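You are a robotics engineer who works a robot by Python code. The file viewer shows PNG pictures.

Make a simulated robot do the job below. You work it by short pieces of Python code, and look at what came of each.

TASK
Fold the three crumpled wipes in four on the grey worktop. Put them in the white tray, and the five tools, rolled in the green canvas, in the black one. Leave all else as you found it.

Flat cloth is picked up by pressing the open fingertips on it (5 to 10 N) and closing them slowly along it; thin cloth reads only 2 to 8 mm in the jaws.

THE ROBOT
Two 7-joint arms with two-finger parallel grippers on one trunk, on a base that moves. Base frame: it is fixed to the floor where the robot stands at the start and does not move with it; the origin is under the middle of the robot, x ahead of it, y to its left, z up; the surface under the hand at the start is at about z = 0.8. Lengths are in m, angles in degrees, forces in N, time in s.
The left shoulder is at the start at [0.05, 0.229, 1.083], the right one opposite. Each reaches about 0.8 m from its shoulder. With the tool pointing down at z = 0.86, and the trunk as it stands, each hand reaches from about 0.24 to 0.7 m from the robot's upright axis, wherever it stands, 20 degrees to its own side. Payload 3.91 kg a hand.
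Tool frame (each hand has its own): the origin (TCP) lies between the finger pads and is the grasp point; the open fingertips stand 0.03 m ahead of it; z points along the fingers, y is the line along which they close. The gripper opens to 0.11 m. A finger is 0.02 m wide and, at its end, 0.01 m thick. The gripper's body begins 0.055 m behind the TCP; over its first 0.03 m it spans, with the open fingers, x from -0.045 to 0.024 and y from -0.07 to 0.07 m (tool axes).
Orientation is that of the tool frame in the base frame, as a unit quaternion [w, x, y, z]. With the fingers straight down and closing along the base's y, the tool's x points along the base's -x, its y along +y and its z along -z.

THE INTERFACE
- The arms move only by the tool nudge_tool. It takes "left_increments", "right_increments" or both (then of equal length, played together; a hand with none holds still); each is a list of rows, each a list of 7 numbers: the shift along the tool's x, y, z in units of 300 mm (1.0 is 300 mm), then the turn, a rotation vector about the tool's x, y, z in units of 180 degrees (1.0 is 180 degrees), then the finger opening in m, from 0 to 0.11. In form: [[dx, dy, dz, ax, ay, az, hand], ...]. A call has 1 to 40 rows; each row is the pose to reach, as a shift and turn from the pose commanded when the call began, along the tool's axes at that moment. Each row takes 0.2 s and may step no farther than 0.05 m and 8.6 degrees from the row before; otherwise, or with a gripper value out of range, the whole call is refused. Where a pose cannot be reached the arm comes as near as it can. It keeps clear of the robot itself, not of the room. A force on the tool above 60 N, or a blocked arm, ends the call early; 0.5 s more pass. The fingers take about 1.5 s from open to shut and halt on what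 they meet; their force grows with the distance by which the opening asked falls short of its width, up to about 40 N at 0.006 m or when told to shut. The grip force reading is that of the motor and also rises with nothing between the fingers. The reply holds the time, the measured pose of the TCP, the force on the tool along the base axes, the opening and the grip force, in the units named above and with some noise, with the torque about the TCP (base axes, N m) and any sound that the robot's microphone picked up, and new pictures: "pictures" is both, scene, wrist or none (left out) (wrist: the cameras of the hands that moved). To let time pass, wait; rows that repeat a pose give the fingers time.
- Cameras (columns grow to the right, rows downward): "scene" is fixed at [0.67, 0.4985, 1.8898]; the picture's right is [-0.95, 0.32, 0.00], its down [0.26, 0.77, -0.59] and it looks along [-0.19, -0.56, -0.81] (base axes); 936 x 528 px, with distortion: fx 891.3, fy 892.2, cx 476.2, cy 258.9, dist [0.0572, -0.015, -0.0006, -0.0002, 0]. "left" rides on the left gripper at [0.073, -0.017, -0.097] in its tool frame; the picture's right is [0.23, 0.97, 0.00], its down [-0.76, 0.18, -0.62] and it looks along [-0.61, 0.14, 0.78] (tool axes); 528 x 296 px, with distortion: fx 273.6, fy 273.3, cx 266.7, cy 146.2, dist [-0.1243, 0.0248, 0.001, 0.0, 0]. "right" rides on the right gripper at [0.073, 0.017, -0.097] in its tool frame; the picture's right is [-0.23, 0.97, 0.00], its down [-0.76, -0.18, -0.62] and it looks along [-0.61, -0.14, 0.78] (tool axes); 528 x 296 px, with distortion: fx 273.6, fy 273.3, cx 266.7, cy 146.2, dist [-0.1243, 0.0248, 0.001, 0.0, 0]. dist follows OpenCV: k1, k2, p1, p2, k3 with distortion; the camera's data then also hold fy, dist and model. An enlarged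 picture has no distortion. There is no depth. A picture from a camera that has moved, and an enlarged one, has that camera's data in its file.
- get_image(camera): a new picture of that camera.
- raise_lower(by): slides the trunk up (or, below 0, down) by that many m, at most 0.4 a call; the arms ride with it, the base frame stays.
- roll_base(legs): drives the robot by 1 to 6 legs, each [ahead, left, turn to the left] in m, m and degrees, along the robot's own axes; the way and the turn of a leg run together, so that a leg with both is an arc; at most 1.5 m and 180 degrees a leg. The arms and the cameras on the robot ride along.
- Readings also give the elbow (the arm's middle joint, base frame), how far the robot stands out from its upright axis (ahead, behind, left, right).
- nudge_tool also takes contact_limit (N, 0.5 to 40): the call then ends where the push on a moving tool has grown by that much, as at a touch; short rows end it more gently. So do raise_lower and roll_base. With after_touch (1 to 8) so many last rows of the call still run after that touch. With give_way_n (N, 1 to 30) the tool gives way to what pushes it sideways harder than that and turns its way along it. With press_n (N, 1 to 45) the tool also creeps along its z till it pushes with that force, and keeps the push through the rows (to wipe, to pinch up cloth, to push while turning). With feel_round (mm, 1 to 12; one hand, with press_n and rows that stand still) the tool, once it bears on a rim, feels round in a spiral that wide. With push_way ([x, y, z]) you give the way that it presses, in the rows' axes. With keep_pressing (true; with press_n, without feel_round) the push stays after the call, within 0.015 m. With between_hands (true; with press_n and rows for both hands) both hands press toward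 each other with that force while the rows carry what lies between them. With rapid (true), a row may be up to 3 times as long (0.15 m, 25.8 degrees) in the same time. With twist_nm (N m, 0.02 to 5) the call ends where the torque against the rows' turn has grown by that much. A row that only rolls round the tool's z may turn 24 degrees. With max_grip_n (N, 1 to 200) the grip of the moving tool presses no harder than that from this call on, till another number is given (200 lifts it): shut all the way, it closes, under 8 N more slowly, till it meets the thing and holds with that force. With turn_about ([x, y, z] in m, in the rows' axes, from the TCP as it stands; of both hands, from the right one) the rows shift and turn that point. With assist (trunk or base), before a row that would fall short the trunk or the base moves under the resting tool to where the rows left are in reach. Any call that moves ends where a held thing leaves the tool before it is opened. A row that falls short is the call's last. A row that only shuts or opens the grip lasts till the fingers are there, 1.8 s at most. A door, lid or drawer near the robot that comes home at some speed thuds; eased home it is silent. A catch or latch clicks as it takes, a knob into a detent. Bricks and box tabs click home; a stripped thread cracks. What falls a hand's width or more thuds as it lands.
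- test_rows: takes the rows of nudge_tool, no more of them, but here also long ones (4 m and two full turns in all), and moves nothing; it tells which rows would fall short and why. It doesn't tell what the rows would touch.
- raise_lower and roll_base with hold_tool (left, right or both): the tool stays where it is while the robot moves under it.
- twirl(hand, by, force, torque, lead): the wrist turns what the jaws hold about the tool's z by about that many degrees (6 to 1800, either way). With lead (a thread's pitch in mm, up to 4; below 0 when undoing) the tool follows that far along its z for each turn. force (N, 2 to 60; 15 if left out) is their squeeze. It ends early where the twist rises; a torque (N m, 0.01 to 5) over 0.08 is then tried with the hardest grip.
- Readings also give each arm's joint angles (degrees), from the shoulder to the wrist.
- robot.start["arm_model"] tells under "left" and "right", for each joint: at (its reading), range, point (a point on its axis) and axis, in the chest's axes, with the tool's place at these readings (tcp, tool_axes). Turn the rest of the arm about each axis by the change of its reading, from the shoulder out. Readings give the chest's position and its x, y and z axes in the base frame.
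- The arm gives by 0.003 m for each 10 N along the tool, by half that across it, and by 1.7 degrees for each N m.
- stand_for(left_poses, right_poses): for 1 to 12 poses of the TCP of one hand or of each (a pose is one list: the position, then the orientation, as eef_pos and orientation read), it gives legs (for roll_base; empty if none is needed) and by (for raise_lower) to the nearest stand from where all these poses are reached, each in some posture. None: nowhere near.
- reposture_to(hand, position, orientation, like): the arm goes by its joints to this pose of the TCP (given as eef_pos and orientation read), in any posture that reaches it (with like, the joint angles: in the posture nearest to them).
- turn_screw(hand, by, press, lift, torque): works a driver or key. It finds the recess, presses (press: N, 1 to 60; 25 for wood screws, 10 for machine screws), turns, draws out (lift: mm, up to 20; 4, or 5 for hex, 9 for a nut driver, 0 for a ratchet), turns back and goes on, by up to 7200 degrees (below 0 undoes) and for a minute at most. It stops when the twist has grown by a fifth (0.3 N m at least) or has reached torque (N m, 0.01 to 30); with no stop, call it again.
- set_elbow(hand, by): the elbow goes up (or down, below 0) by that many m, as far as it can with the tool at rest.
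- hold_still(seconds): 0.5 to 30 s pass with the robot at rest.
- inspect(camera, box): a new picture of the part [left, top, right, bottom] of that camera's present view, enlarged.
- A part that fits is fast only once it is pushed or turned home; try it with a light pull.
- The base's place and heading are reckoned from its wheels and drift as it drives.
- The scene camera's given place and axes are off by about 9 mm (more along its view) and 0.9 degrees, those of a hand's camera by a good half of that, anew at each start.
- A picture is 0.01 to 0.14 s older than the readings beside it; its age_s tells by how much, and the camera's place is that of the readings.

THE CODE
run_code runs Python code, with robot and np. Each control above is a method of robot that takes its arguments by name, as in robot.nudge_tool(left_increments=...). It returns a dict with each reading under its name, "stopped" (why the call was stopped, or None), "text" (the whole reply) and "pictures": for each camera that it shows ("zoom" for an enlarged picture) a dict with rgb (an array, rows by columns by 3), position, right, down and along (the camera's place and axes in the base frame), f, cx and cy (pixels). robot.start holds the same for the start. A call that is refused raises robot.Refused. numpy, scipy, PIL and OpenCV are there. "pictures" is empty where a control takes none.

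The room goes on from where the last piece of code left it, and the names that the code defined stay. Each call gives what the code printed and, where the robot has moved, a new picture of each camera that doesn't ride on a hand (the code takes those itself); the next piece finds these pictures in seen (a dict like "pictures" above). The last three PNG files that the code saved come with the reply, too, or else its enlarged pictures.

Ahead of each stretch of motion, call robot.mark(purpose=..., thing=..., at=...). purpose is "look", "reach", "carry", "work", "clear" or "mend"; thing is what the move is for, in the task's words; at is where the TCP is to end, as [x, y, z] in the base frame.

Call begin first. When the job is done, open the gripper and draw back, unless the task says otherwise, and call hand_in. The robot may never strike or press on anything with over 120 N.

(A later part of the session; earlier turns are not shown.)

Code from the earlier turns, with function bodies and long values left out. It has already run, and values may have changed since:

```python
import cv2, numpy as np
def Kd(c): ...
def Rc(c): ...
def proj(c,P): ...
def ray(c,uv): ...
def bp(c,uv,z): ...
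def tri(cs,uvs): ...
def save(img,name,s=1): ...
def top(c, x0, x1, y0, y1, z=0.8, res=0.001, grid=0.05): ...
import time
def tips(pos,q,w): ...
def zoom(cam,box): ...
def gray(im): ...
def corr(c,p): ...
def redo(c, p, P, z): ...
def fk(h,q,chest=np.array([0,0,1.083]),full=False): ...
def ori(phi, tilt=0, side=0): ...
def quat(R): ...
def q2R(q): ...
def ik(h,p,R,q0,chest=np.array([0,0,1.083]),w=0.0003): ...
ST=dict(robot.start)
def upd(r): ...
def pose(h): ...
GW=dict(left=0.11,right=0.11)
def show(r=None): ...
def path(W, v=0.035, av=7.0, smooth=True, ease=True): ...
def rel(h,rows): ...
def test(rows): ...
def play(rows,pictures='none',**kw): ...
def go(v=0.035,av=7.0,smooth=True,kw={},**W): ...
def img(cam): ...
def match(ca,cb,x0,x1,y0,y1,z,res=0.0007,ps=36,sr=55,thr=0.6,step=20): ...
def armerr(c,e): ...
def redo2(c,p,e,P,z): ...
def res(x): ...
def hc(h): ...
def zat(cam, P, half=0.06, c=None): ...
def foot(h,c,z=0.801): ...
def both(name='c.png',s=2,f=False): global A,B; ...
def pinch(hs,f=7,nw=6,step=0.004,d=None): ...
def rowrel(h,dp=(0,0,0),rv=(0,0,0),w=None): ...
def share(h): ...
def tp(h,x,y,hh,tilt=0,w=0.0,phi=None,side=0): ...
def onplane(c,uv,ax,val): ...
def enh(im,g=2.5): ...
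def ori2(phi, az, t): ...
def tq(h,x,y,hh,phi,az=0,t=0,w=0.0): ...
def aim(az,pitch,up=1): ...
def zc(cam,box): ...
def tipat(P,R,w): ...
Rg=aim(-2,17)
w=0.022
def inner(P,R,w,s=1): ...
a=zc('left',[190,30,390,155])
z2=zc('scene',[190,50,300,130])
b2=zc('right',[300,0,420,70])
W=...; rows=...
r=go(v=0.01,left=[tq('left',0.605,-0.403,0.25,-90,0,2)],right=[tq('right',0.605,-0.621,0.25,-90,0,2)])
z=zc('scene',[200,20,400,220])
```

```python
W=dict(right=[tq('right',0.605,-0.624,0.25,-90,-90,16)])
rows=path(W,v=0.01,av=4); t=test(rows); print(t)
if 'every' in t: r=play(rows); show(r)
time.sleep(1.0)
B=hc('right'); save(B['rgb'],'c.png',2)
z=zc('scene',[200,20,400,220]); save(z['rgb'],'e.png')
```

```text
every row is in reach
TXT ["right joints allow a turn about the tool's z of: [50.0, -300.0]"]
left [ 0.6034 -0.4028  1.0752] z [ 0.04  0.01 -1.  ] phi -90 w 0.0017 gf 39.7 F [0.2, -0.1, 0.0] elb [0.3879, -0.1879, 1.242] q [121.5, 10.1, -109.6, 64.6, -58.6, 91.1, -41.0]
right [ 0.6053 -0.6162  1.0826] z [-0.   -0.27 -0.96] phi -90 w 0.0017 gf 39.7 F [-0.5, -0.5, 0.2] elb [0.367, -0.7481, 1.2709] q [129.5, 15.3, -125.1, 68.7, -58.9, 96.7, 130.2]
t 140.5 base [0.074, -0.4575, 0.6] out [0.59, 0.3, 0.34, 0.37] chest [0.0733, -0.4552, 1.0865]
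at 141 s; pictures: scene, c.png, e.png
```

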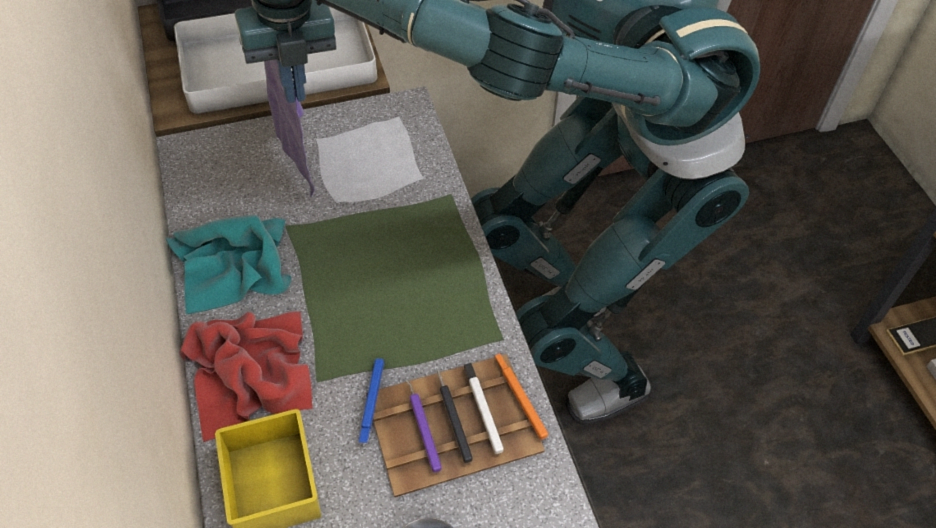

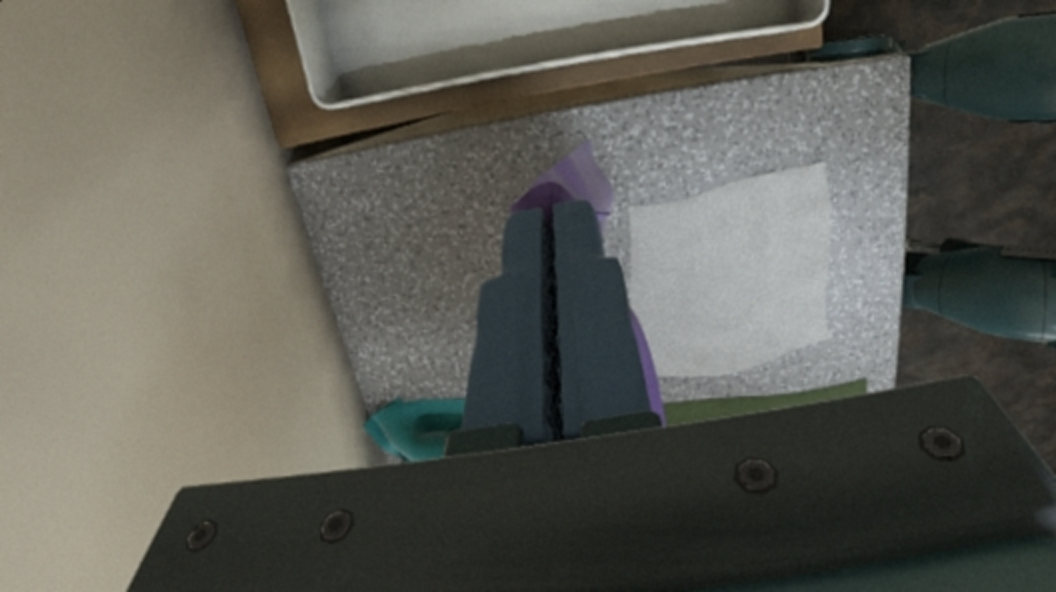

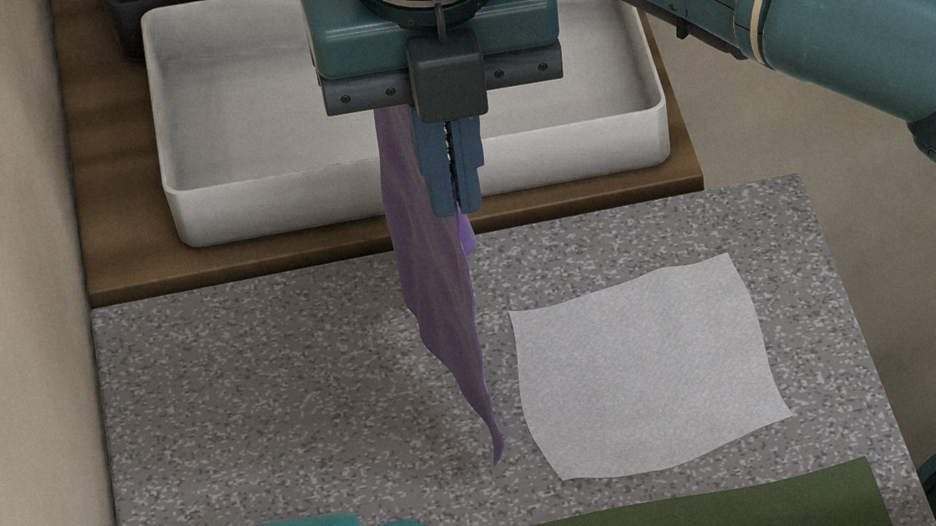

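```python
print(onplane(z,[[497,463]],1,-0.397))
def ori3(phi,tilt,side): return ori(phi,tilt,side)
yl,yr=-0.404,-0.624
pts=[(0.585,0.232,0),(0.597,0.217,1),(0.637,0.201,4),(0.68,0.160,10),(0.73,0.108,17)]
W=dict(left=[tp('left',x,yl,h,t,phi=-90) for x,h,t in pts],right=[tp('right',x,yr,h-0.004,t,side=-16) for x,h,t in pts])
rows=path(W,v=0.012); t=test(rows); print(t)
if 'every' in t: r=play(rows); show(r)
both()
z=zc('scene',[130,60,400,240]); save(z['rgb'],'e.png')
save(np.hstack([top(c,0.53,0.78,-0.68,-0.35,zz,0.0005) for c,zz in((z,0.801),(B,0.805))]),'t.png')
```

```text
[[ 0.6087 -0.397   0.8518]]
every row is in reach
TXT ["left joints allow a turn about the tool's z of: [120.0, -220.0]", "right joints allow a turn about the tool's z of: [40.0, -300.0]"]
left [ 0.7208 -0.4046  0.9325] z [ 0.29 -0.01 -0.96] phi -90 w 0.0017 gf 39.8 F [0.3, 0.2, 0.5] elb [0.4249, -0.229, 1.153] q [104.2, 2.3, -117.3, 47.9, -72.5, 67.9, -47.6]
right [ 0.7212 -0.6166  0.9359] z [ 0.29 -0.27 -0.92] phi -90 w 0.0017 gf 39.9 F [-0.2, -0.2, 0.3] elb [0.4198, -0.7261, 1.1728] q [108.7, 11.3, -125.1, 57.4, -81.1, 72.7, 130.8]
t 145.7 base [0.074, -0.4575, 0.6] out [0.69, 0.3, 0.3, 0.35] chest [0.0732, -0.4555, 1.0857]
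at 146 s; pictures: scene, c.png, e.png, t.png
```

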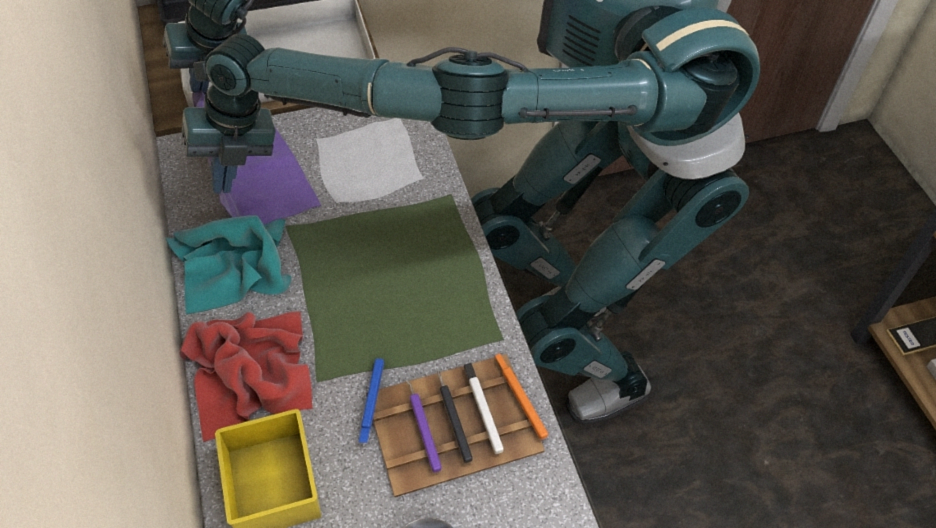

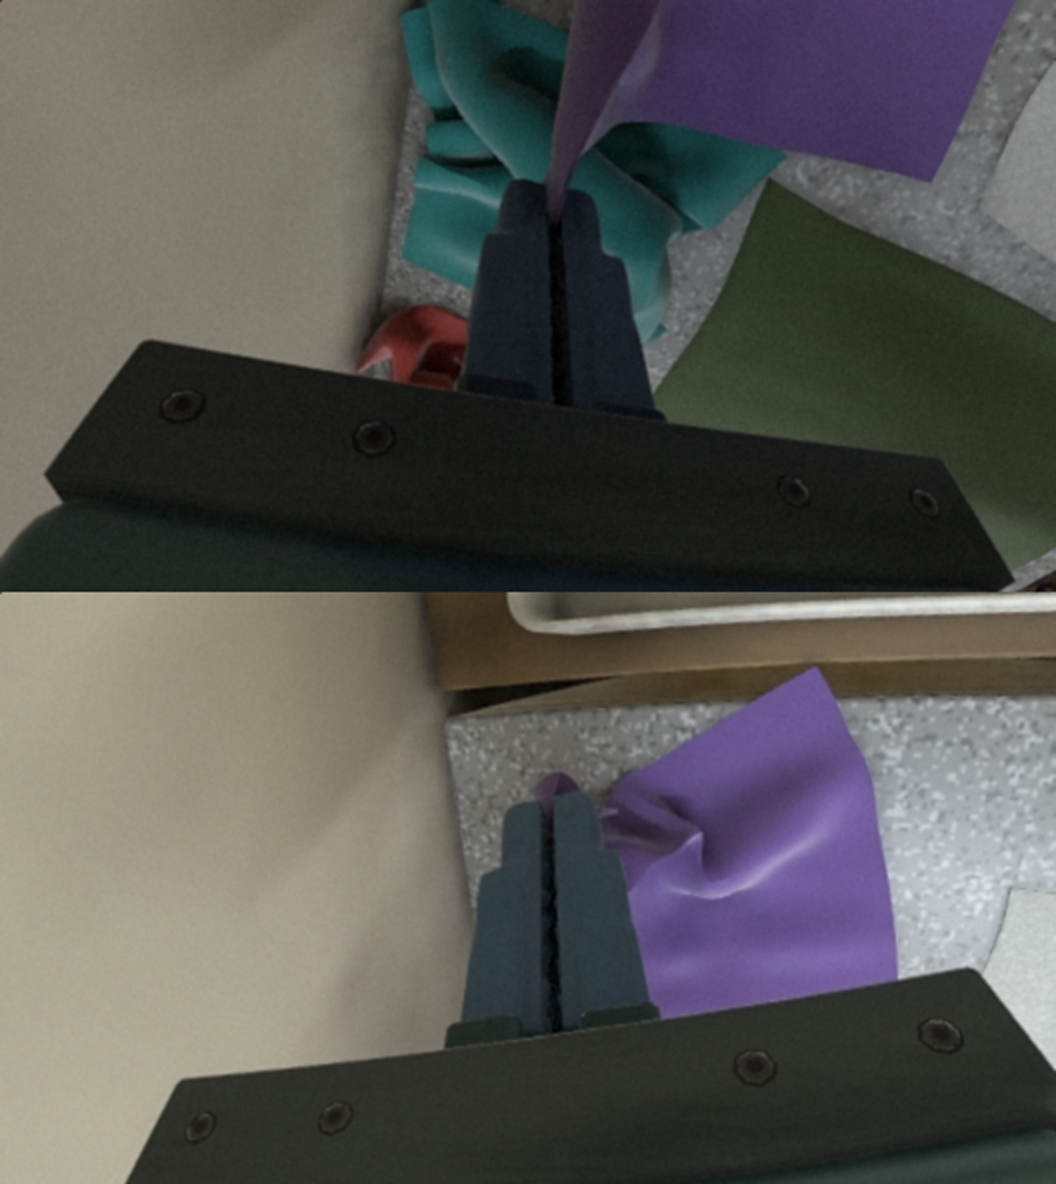

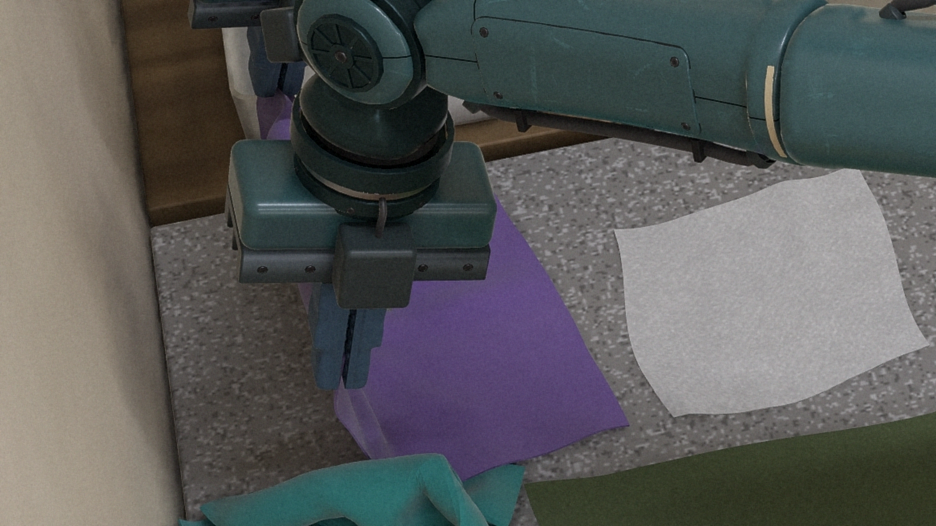

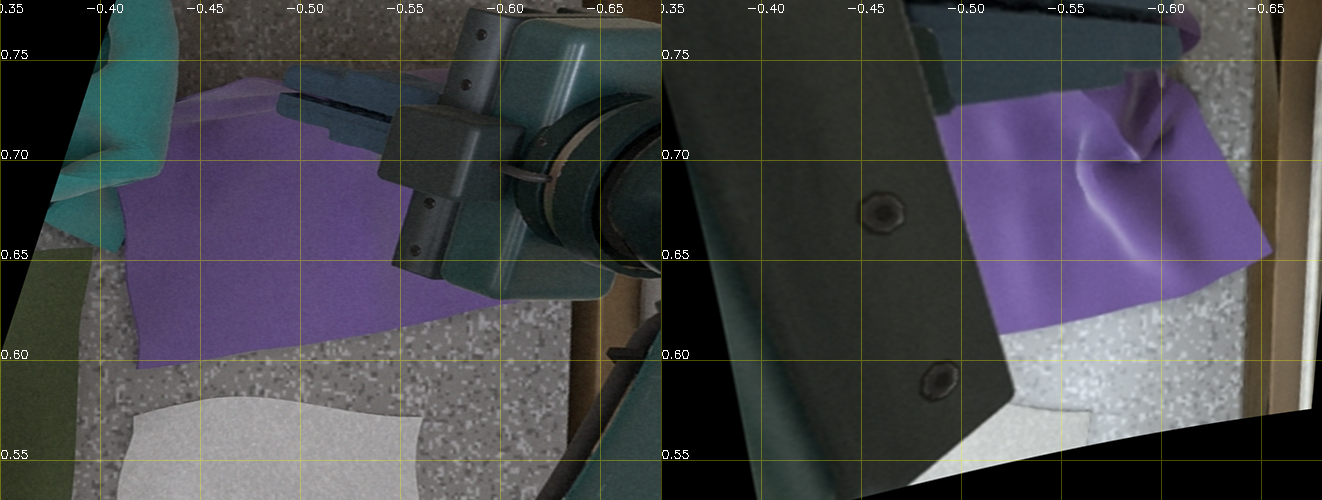

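```python
robot.mark(purpose='mend',thing='purple wipe',at=[0.58,-0.615,0.84])
W=dict(left=[tp('left',0.68,-0.41,0.10,10,phi=-90),tp('left',0.64,-0.418,0.08,4,phi=-90),tp('left',0.62,-0.418,0.065,0,phi=-90),tp('left',0.62,-0.418,0.06,0,phi=-90)],
       right=[tp('right',0.67,-0.62,0.085,10,side=-12),tp('right',0.61,-0.615,0.045,4,side=-5),tp('right',0.575,-0.612,0.022,0),tp('right',0.578,-0.612,0.005,0)])
rows=path(W,v=0.014); t=test(rows); print(t)
if 'every' in t:
    r=play(rows)
    r=play(dict(right=[tp('right',0.578-w/2+0.001+dx,-0.612,hh,w=w) for w,hh,dx in((0.01,0.005,0),(0.022,0.005,0),(0.03,0.008,0),(0.04,0.02,0.006),(0.05,0.032,0.018),(0.05,0.035,0.024))])); show(r)
B=hc('right'); save(B['rgb'],'c.png',2)
b=zc('right',[150,10,400,150]); save(top(b,0.52,0.68,-0.66,-0.54,0.805,0.00025,0.01),'t.png')
```

```text
every row is in reach
TXT ["right joints allow a turn about the tool's z of: [40.0, -310.0]"]
left [ 0.6199 -0.4172  0.8864] z [ 0.  0. -1.] phi -90 w 0.0017 gf 39.6 F [-0.2, 0.3, 0.3] elb [0.4231, -0.203, 1.155] q [104.8, 7.0, -118.1, 66.0, -65.2, 73.1, -38.5]
right [ 0.5775 -0.6121  0.8683] z [ 0. -0. -1.] phi -90 w 0.0496 gf 0.0 F [-0.3, 0.1, 0.1] elb [0.391, -0.822, 1.1662] q [109.1, 30.0, -122.8, 90.4, -72.7, 68.0, 142.8]
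t 151.0 base [0.0741, -0.4575, 0.6] out [0.6, 0.3, 0.32, 0.44] chest [0.0732, -0.4554, 1.0851]
at 151 s; pictures: scene, c.png, t.png
```

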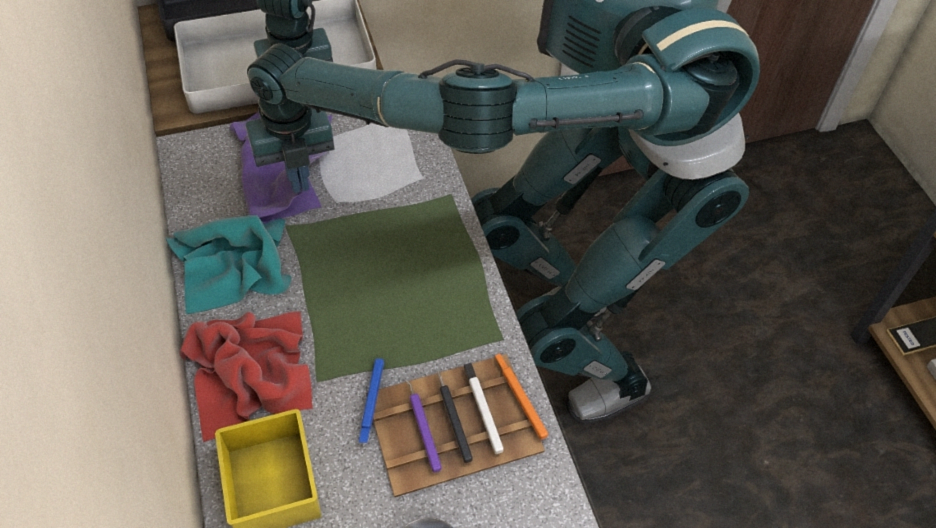

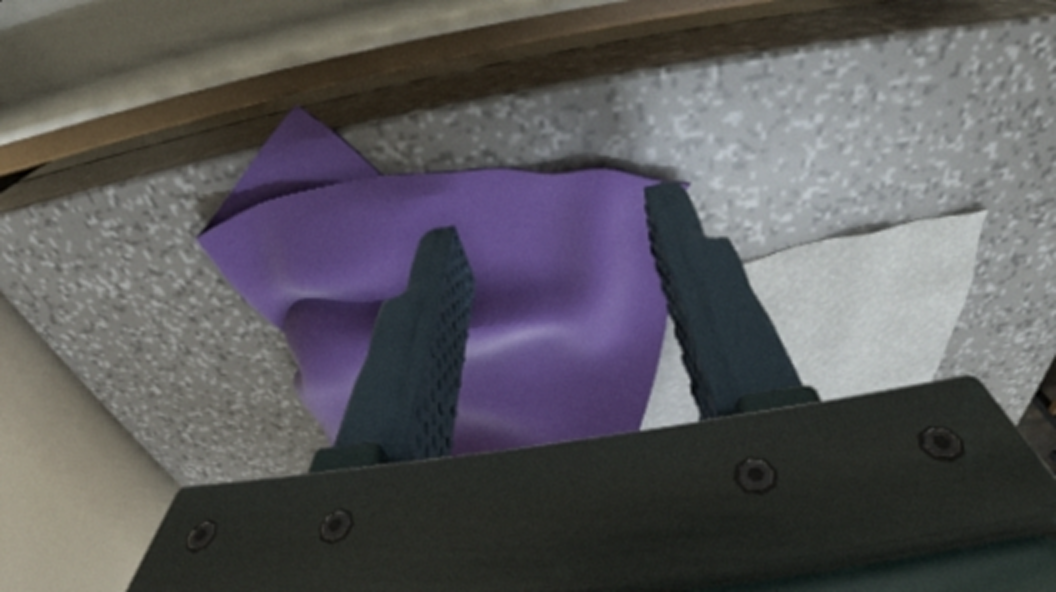

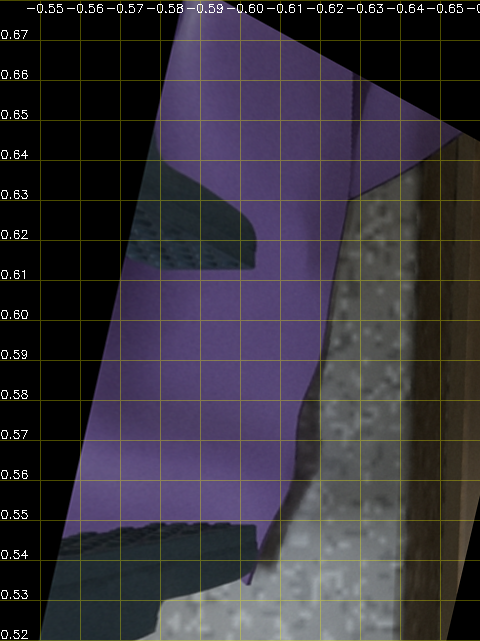

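```python
robot.mark(purpose='mend',thing='purple wipe',at=[0.566,-0.604,0.835])
r=go(v=0.015,right=[tq('right',0.566,-0.605,0.008,-103,0,0,0.047)])
r=upd(robot.nudge_tool(right_increments=[rowrel('right')]*6+[rowrel('right',w=w) for w in(0.042,0.037,0.032,0.027,0.022)],press_n=9,pictures='none')); GW['right']=0.022
print(ST['t'],ST['right_wrist_force'],ST['right_ft_torque'],share('right'),pose('right')[0],ST['right_grip_width'])
b=zc('right',[170,50,370,162]); save(np.clip(b['rgb']*1.3,0,255).astype(np.uint8),'c.png',1.8)
```

```text
TXT ["right joints allow a turn about the tool's z of: [20.0, -330.0]"]
left [ 0.6199 -0.4172  0.8864] z [ 0.  0. -1.] phi -90 w 0.0017 gf 39.8 F [0.0, 0.3, 0.2] elb [0.4231, -0.203, 1.155] q [104.7, 7.0, -118.1, 66.0, -65.2, 73.1, -38.5]
right [ 0.5662 -0.6052  0.8422] z [ 0. -0. -1.] phi -103 w 0.0467 gf 0.1 F [0.0, -0.1, 0.3] elb [0.395, -0.8191, 1.158] q [107.5, 29.2, -124.9, 92.6, -74.5, 64.0, 158.4]
t 152.2 base [0.074, -0.4575, 0.6] out [0.6, 0.3, 0.32, 0.44] chest [0.0732, -0.4554, 1.0851]
155.6 [-0.6, 0.4, 7.9] [0.0, 0.02, 0.0] [-0.0003 -0.0015] [ 0.5669 -0.604   0.8348] 0.0206
at 156 s; pictures: scene, c.png
```

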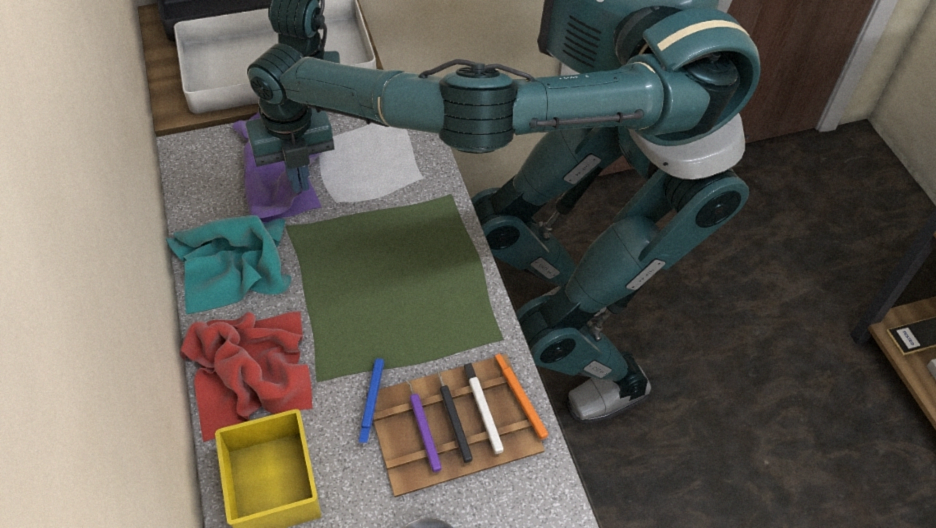

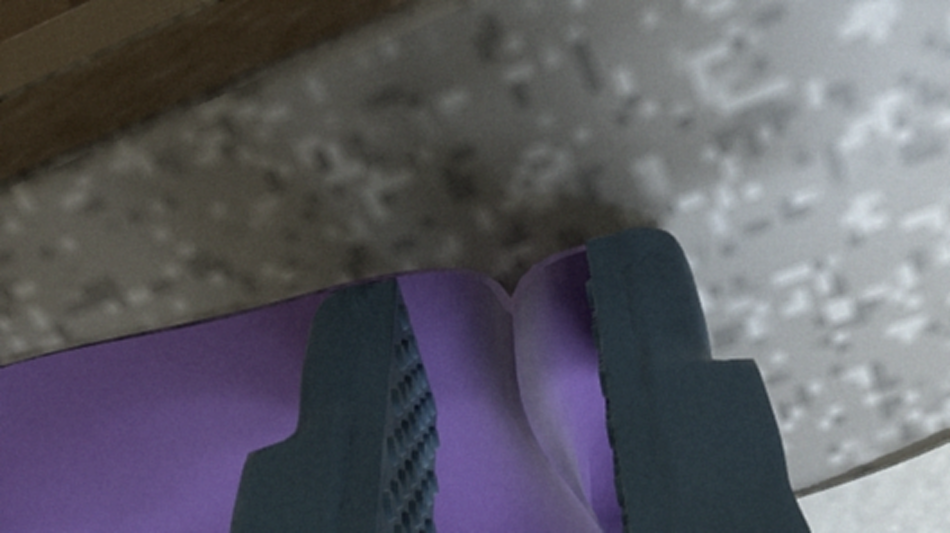

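```python
r=upd(robot.nudge_tool(right_increments=[rowrel('right',w=w) for w in(0.014,0.0)],press_n=7,pictures='none')); GW['right']=0.0; show(r)
if ST['right_grip_width']>0.001:
    robot.mark(purpose='work',thing='purple wipe',at=[0.60,-0.62,1.05])
    W=dict(left=[tp('left',0.635,-0.418,0.085,0,phi=-90),tp('left',0.66,-0.414,0.17,3,phi=-90),tp('left',0.63,-0.408,0.243,2,phi=-90),tp('left',0.60,-0.406,0.243,0,phi=-90)],
           right=[tp('right',0.61,-0.608,0.06,0,phi=-98),tp('right',0.66,-0.615,0.148,3),tp('right',0.63,-0.622,0.221,2),tp('right',0.60,-0.624,0.221,0)])
    rows=path(W,v=0.02); t=test(rows); print(t)
    if 'every' in t: r=play(rows); show(r)
time.sleep(1.5)
B=hc('right'); save(B['rgb'],'c.png',2)
z=zc('scene',[200,20,400,220]); save(z['rgb'],'e.png')
```

```text
TXT ["right joints allow a turn about the tool's z of: [20.0, -330.0]"]
left [ 0.62   -0.4173  0.8865] z [ 0.01  0.   -1.  ] phi -90 w 0.0017 gf 40.2 F [0.1, 0.0, 0.3] elb [0.4229, -0.204, 1.1541] q [104.7, 6.9, -118.1, 65.7, -65.2, 73.1, -38.6]
right [ 0.5665 -0.6039  0.8348] z [ 0.01  0.   -1.  ] phi -103 w 0.0029 gf 10.3 F [-1.1, 0.4, 7.9] elb [0.3971, -0.8178, 1.1528] q [106.5, 29.0, -124.9, 92.2, -75.3, 63.2, 158.9]
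t 161.2 base [0.074, -0.4575, 0.6] out [0.6, 0.3, 0.32, 0.44] chest [0.0727, -0.4554, 1.0851]
every row is in reach
TXT ["left joints allow a turn about the tool's z of: [130.0, -230.0]", "right joints allow a turn about the tool's z of: [50.0, -310.0]"]
left [ 0.6014 -0.4063  1.0689] z [-0.01  0.   -1.  ] phi -90 w 0.0017 gf 40.2 F [0.1, 0.0, 0.0] elb [0.39, -0.194, 1.2369] q [120.7, 9.0, -110.1, 62.6, -56.5, 92.2, -41.9]
right [ 0.6017 -0.6248  1.0513] z [-0.01  0.   -1.  ] phi -90 w 0.0029 gf 9.7 F [-0.1, -0.1, 0.0] elb [0.3681, -0.813, 1.229] q [122.3, 28.3, -113.9, 75.6, -60.6, 90.8, 131.9]
t 164.9 base [0.0741, -0.4575, 0.6] out [0.59, 0.3, 0.33, 0.43] chest [0.0732, -0.4553, 1.0854]
at 168 s; pictures: scene, c.png, e.png
```

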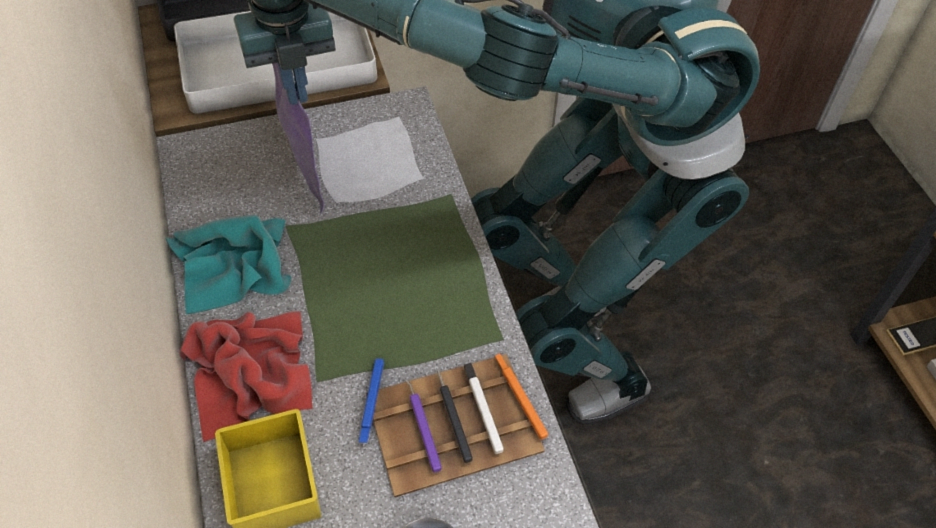

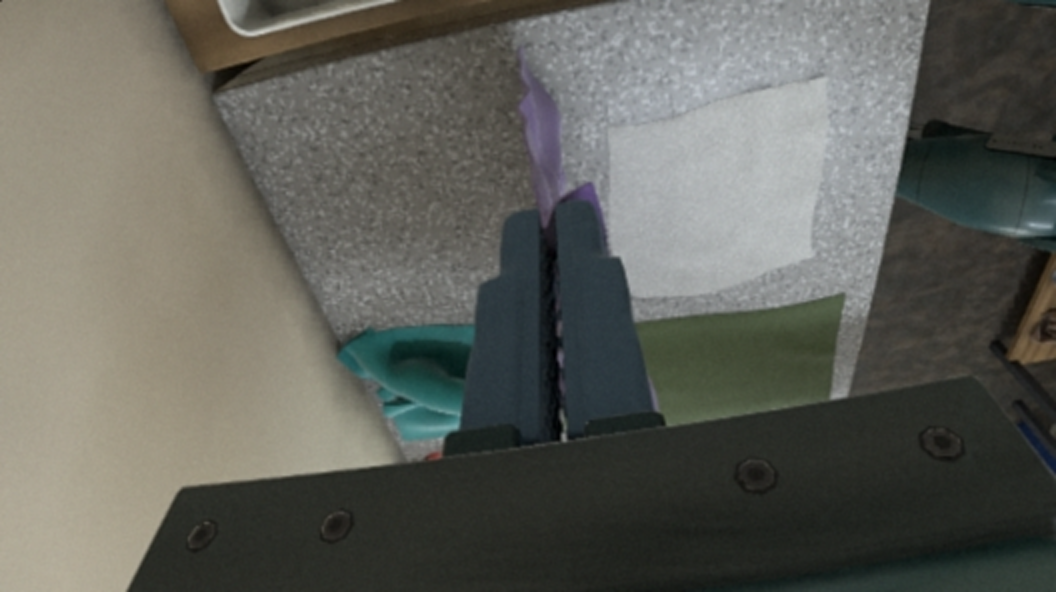

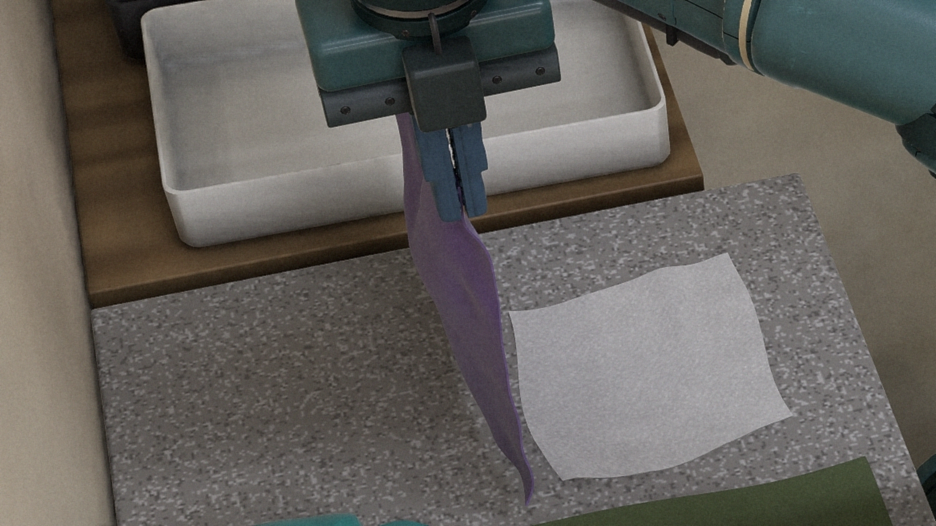

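```python
print(onplane(z,[[529,505]],1,-0.397))
yl,yr=-0.406,-0.624
pts=[(0.585,0.23,0),(0.593,0.218,0),(0.624,0.202,2),(0.664,0.163,7),(0.72,0.105,14)]
W=dict(left=[tp('left',x,yl,h,t,phi=-90) for x,h,t in pts],right=[tp('right',x,yr,h-0.024,t) for x,h,t in pts])
rows=path(W,v=0.013); t=test(rows); print(t)
if 'every' in t: r=play(rows); show(r)
both()
z=zc('scene',[130,60,400,240])
save(np.hstack([top(c,0.53,0.78,-0.68,-0.35,zz,0.0005) for c,zz in((z,0.801),(B,0.805))]),'t.png')
```

```text
[[ 0.5955 -0.397   0.8094]]
every row is in reach
TXT ["left joints allow a turn about the tool's z of: [120.0, -230.0]", "right joints allow a turn about the tool's z of: [50.0, -300.0]"]
left [ 0.713  -0.4059  0.9293] z [ 0.24  0.   -0.97] phi -90 w 0.0017 gf 40.3 F [0.3, 0.4, 0.2] elb [0.4249, -0.231, 1.1492] q [103.5, 1.9, -116.2, 47.0, -71.9, 70.8, -48.7]
right [ 0.7126 -0.6238  0.9142] z [ 0.24  0.   -0.97] phi -90 w 0.0029 gf 9.7 F [0.1, -0.1, -0.1] elb [0.414, -0.7771, 1.1528] q [104.9, 21.2, -117.6, 61.4, -75.5, 66.8, 127.4]
t 172.6 base [0.0741, -0.4575, 0.6] out [0.68, 0.3, 0.3, 0.4] chest [0.0732, -0.4553, 1.0854]
at 173 s; pictures: scene, c.png, t.png
```

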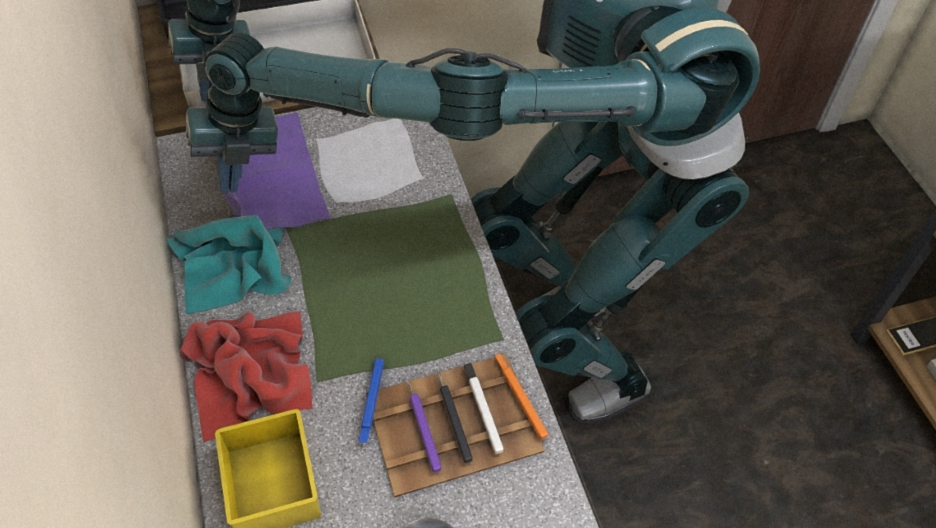

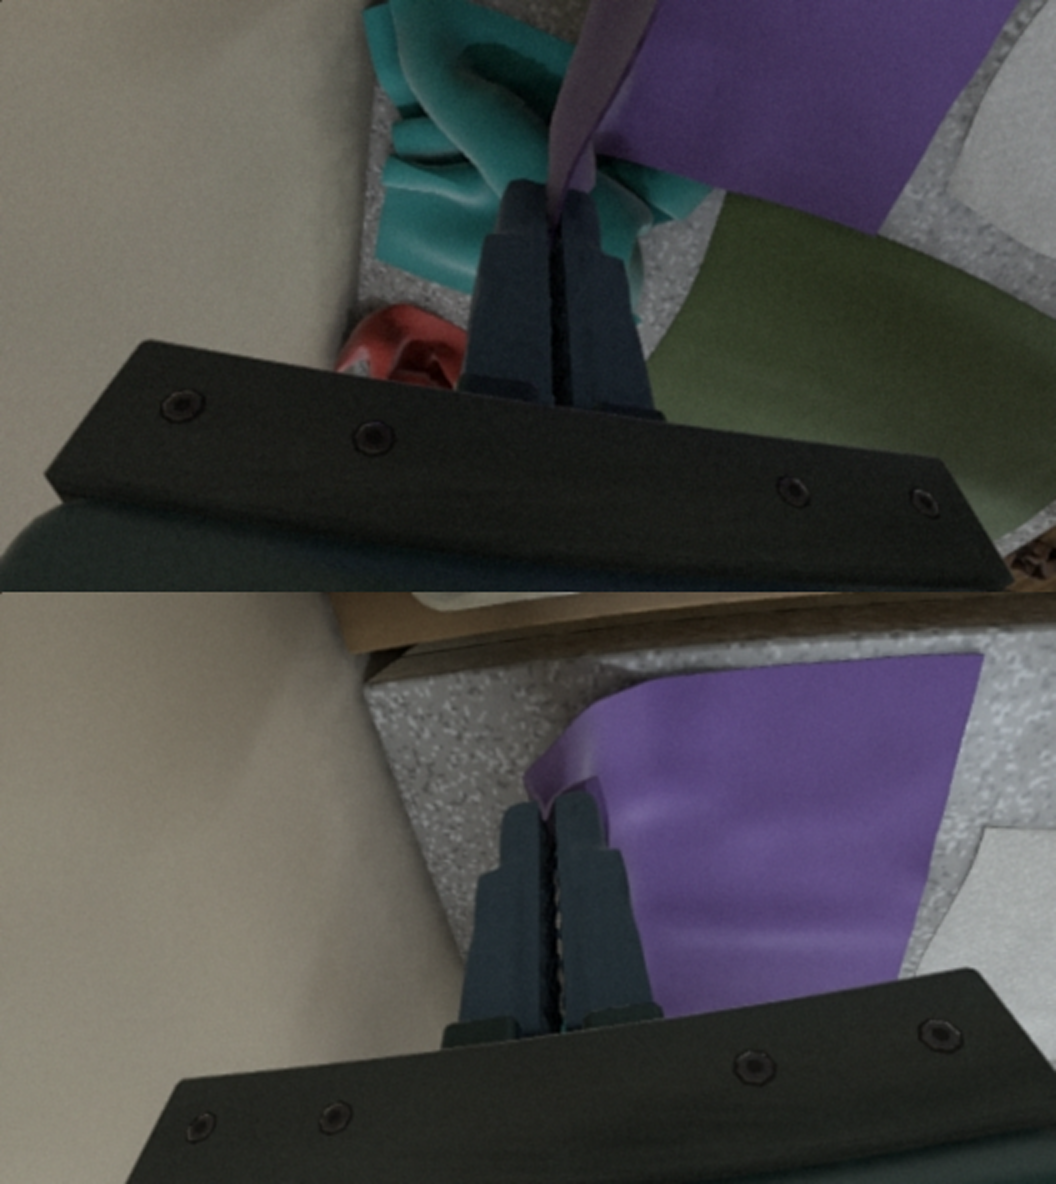

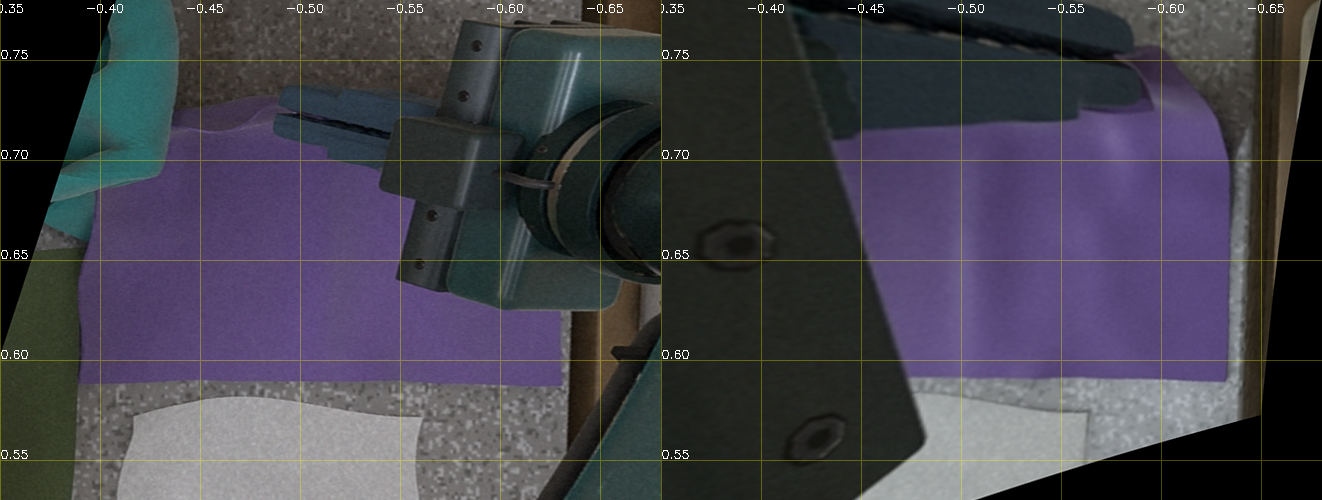

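```python
robot.mark(purpose='work',thing='purple wipe',at=[0.60,-0.40,0.835])
W=dict(left=[tp('left',x,y,h,t,phi=-90) for x,y,h,t in[(0.68,-0.404,0.086,14),(0.636,-0.401,0.052,18),(0.608,-0.399,0.024,22),(0.606,-0.399,0.009,24)]],
       right=[tp('right',x,-0.623,h,t) for x,h,t in[(0.685,0.066,9),(0.65,0.042,3),(0.625,0.022,0),(0.628,0.006,0)]])
rows=path(W,v=0.012); t=test(rows); print(t)
if 'every' in t:
    r=play(rows); show(r)
    robot.mark(purpose='clear',thing='purple wipe',at=[0.59,-0.40,0.90])
    # left: the lower (near) finger slides back along the worktop; right: the near finger moves off
    r=play(dict(left=[tp('left',0.606-w*0.46,-0.399,0.009+w*0.2,24,w=w,phi=-90) for w in(0.008,0.016,0.024,0.032,0.032)],
                right=[tp('right',0.628-w/2+0.001,-0.623,0.006,w=w) for w in(0.009,0.018,0.028,0.04,0.04)]))
    r=go(v=0.03,av=8,left=[tp('left',0.585,-0.395,0.05,20,w=0.035,phi=-90),tp('left',0.55,-0.32,0.11,8,w=0.045,phi=-45),tp('left',0.51,-0.25,0.135,0,w=0.05,phi=0)],
         right=[tp('right',0.61,-0.623,0.05,w=0.04),tp('right',0.63,-0.615,0.085,w=0.045,phi=-45),tp('right',0.65,-0.605,0.095,w=0.045,phi=0)])
B=hc('right'); save(B['rgb'],'c.png',2)
z=zc('scene',[190,90,370,240]); save(z['rgb'],'e.png')
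save(np.hstack([top(c,0.53,0.78,-0.68,-0.35,zz,0.0005) for c,zz in((z,0.802),(B,0.806))]),'t.png')
```

```text
every row is in reach
TXT ["left joints allow a turn about the tool's z of: [170.0, -180.0]", "right joints allow a turn about the tool's z of: [40.0, -300.0]"]
left [ 0.5939 -0.4001  0.8341] z [ 0.41 -0.   -0.91] phi -90 w 0.0017 gf 39.7 F [0.3, 0.3, 3.7] elb [0.4159, -0.1621, 1.161] q [106.5, 14.5, -125.8, 95.8, -103.4, 53.4, -2.2]
right [ 0.6276 -0.6239  0.8399] z [ 0.01 -0.   -1.  ] phi -90 w 0.0029 gf 10.0 F [-0.5, 0.0, 0.1] elb [0.4089, -0.8011, 1.134] q [101.7, 25.8, -121.1, 74.8, -72.2, 68.4, 133.1]
t 176.3 base [0.074, -0.4575, 0.6] out [0.61, 0.3, 0.36, 0.42] chest [0.0729, -0.4555, 1.0863]
TXT ["left joints allow a turn about the tool's z of: [230.0, -130.0]", "right joints allow a turn about the tool's z of: [140.0, -210.0]"]
left [ 0.5097 -0.25    0.9612] z [-0.01 -0.   -1.  ] phi -0 w 0.0502 gf 0.0 F [0.2, 0.3, 0.2] elb [0.319, -0.0281, 1.2212] q [126.8, 42.2, -125.3, 106.7, -66.0, 75.2, 52.4]
right [ 0.6508 -0.605   0.9284] z [-0.   -0.01 -1.  ] phi -0 w 0.0447 gf 0.0 F [-0.2, 0.0, 0.1] elb [0.4119, -0.7839, 1.1481] q [103.5, 22.8, -108.6, 66.1, -73.3, 83.5, 40.9]
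t 180.9 base [0.074, -0.4575, 0.6] out [0.68, 0.3, 0.5, 0.4] chest [0.0735, -0.4553, 1.0857]
at 181 s; pictures: scene, c.png, e.png, t.png
```

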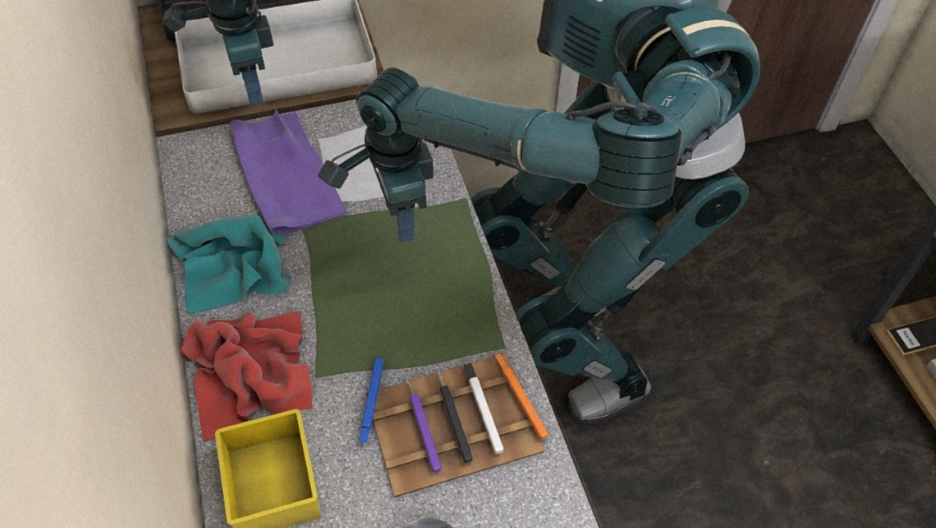

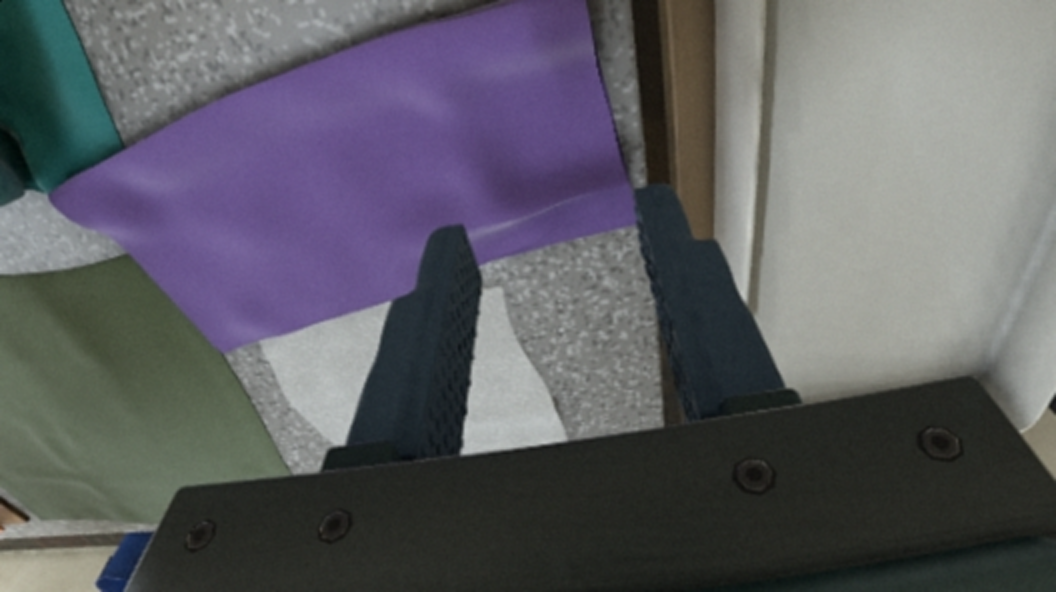

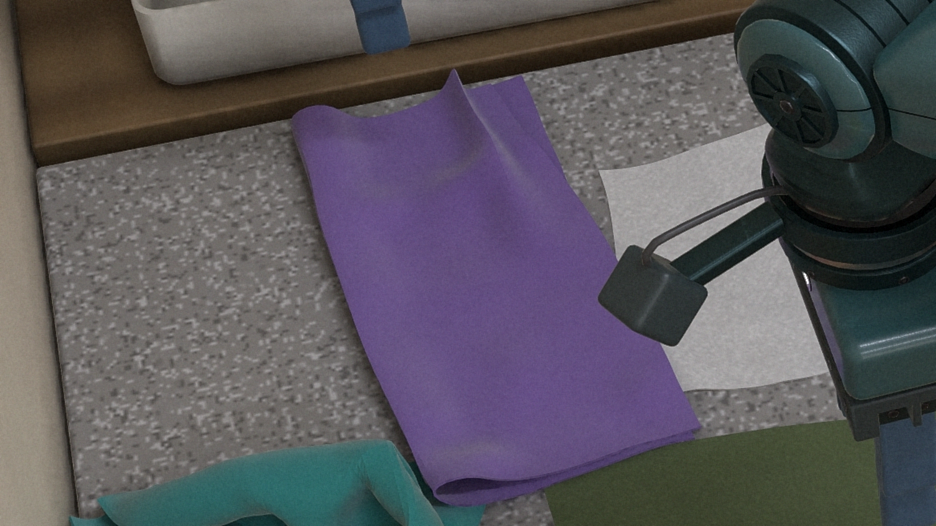

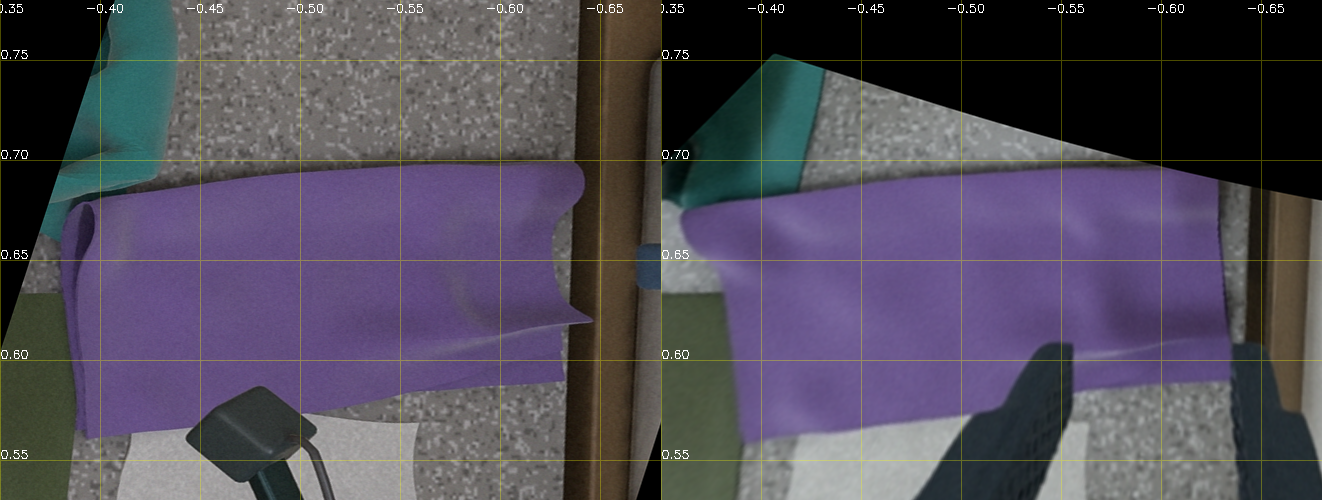

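```python
e=np.array([-0.07,0.9975,0]); ER=np.array([0.647,-0.632,0]); w=0.044
c=ER+e*(0.005+w/2)
robot.mark(purpose='reach',thing='purple wipe',at=[float(c[0]),float(c[1]),0.836])
r=go(v=0.025,right=[tq('right',c[0],c[1],0.008,4,0,0,w)])
B=hc('right'); save(foot('right',B,0.806),'c.png',2)
```

```text
TXT ["right joints allow a turn about the tool's z of: [140.0, -210.0]"]
left [ 0.5099 -0.2502  0.9612] z [-0.01 -0.   -1.  ] phi -0 w 0.0502 gf 0.0 F [0.1, 0.6, 0.3] elb [0.3202, -0.0289, 1.2208] q [126.7, 42.1, -125.4, 106.8, -66.1, 75.1, 52.3]
right [ 0.6446 -0.6047  0.8424] z [-0.  0. -1.] phi 4 w 0.0447 gf 0.0 F [-0.1, 0.2, 0.2] elb [0.4181, -0.7859, 1.1099] q [96.1, 23.0, -112.1, 67.8, -76.8, 74.1, 38.5]
t 182.4 base [0.074, -0.4575, 0.6] out [0.67, 0.3, 0.5, 0.4] chest [0.0732, -0.4553, 1.0867]
at 182 s; pictures: scene, c.png
```

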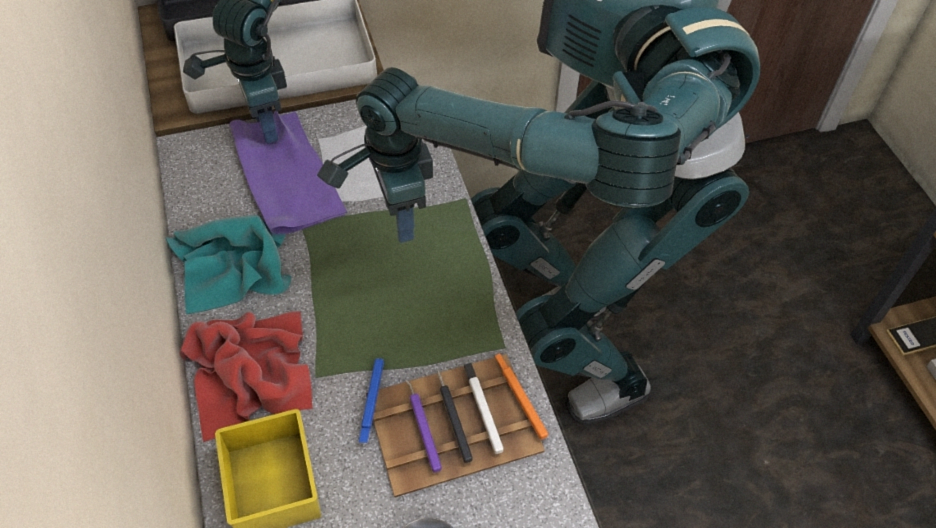

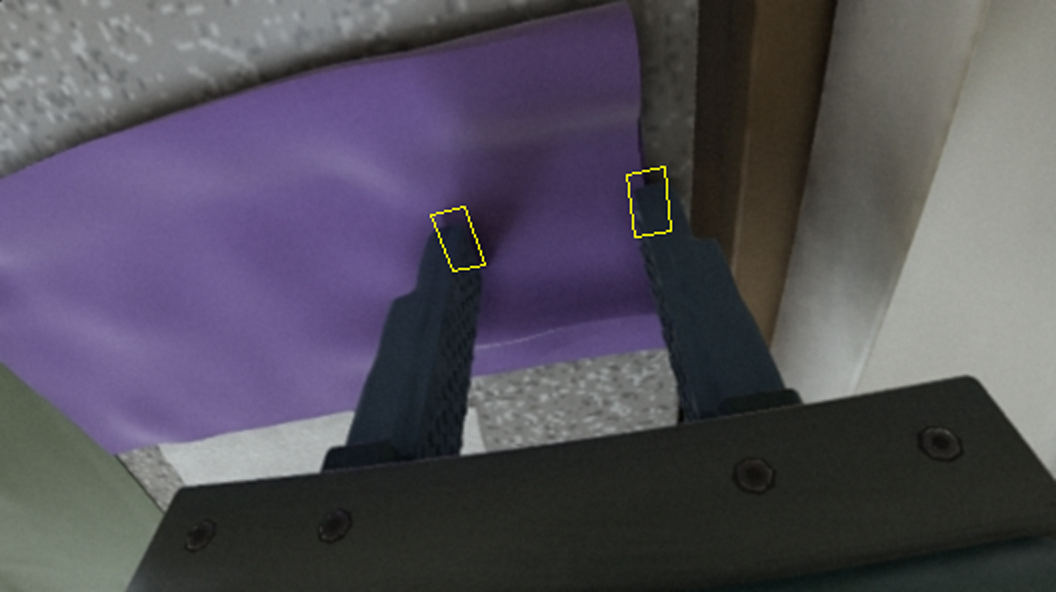

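```python
d0=e*0.003; w0=0.044
rows=[rowrel('right',dp=d0)]*6+[rowrel('right',dp=d0-e*(w0-w)*0.45,w=w) for w in(0.040,0.036,0.032,0.028,0.024,0.02)]
r=upd(robot.nudge_tool(right_increments=rows,press_n=9,pictures='none')); GW['right']=0.02
print(ST['t'],ST['right_wrist_force'],ST['right_ft_torque'],share('right'),pose('right')[0],ST['right_grip_width'])
B=hc('right'); save(B['rgb'],'c.png',2)
z=zc('scene',[190,90,370,240]); save(z['rgb'],'e.png')
```

```text
185.1 [0.6, 2.2, 8.8] [-0.07, -0.01, 0.0] [-0.0009 -0.0155] [ 0.6453 -0.6103  0.8361] 0.0191
at 185 s; pictures: scene, c.png, e.png
```

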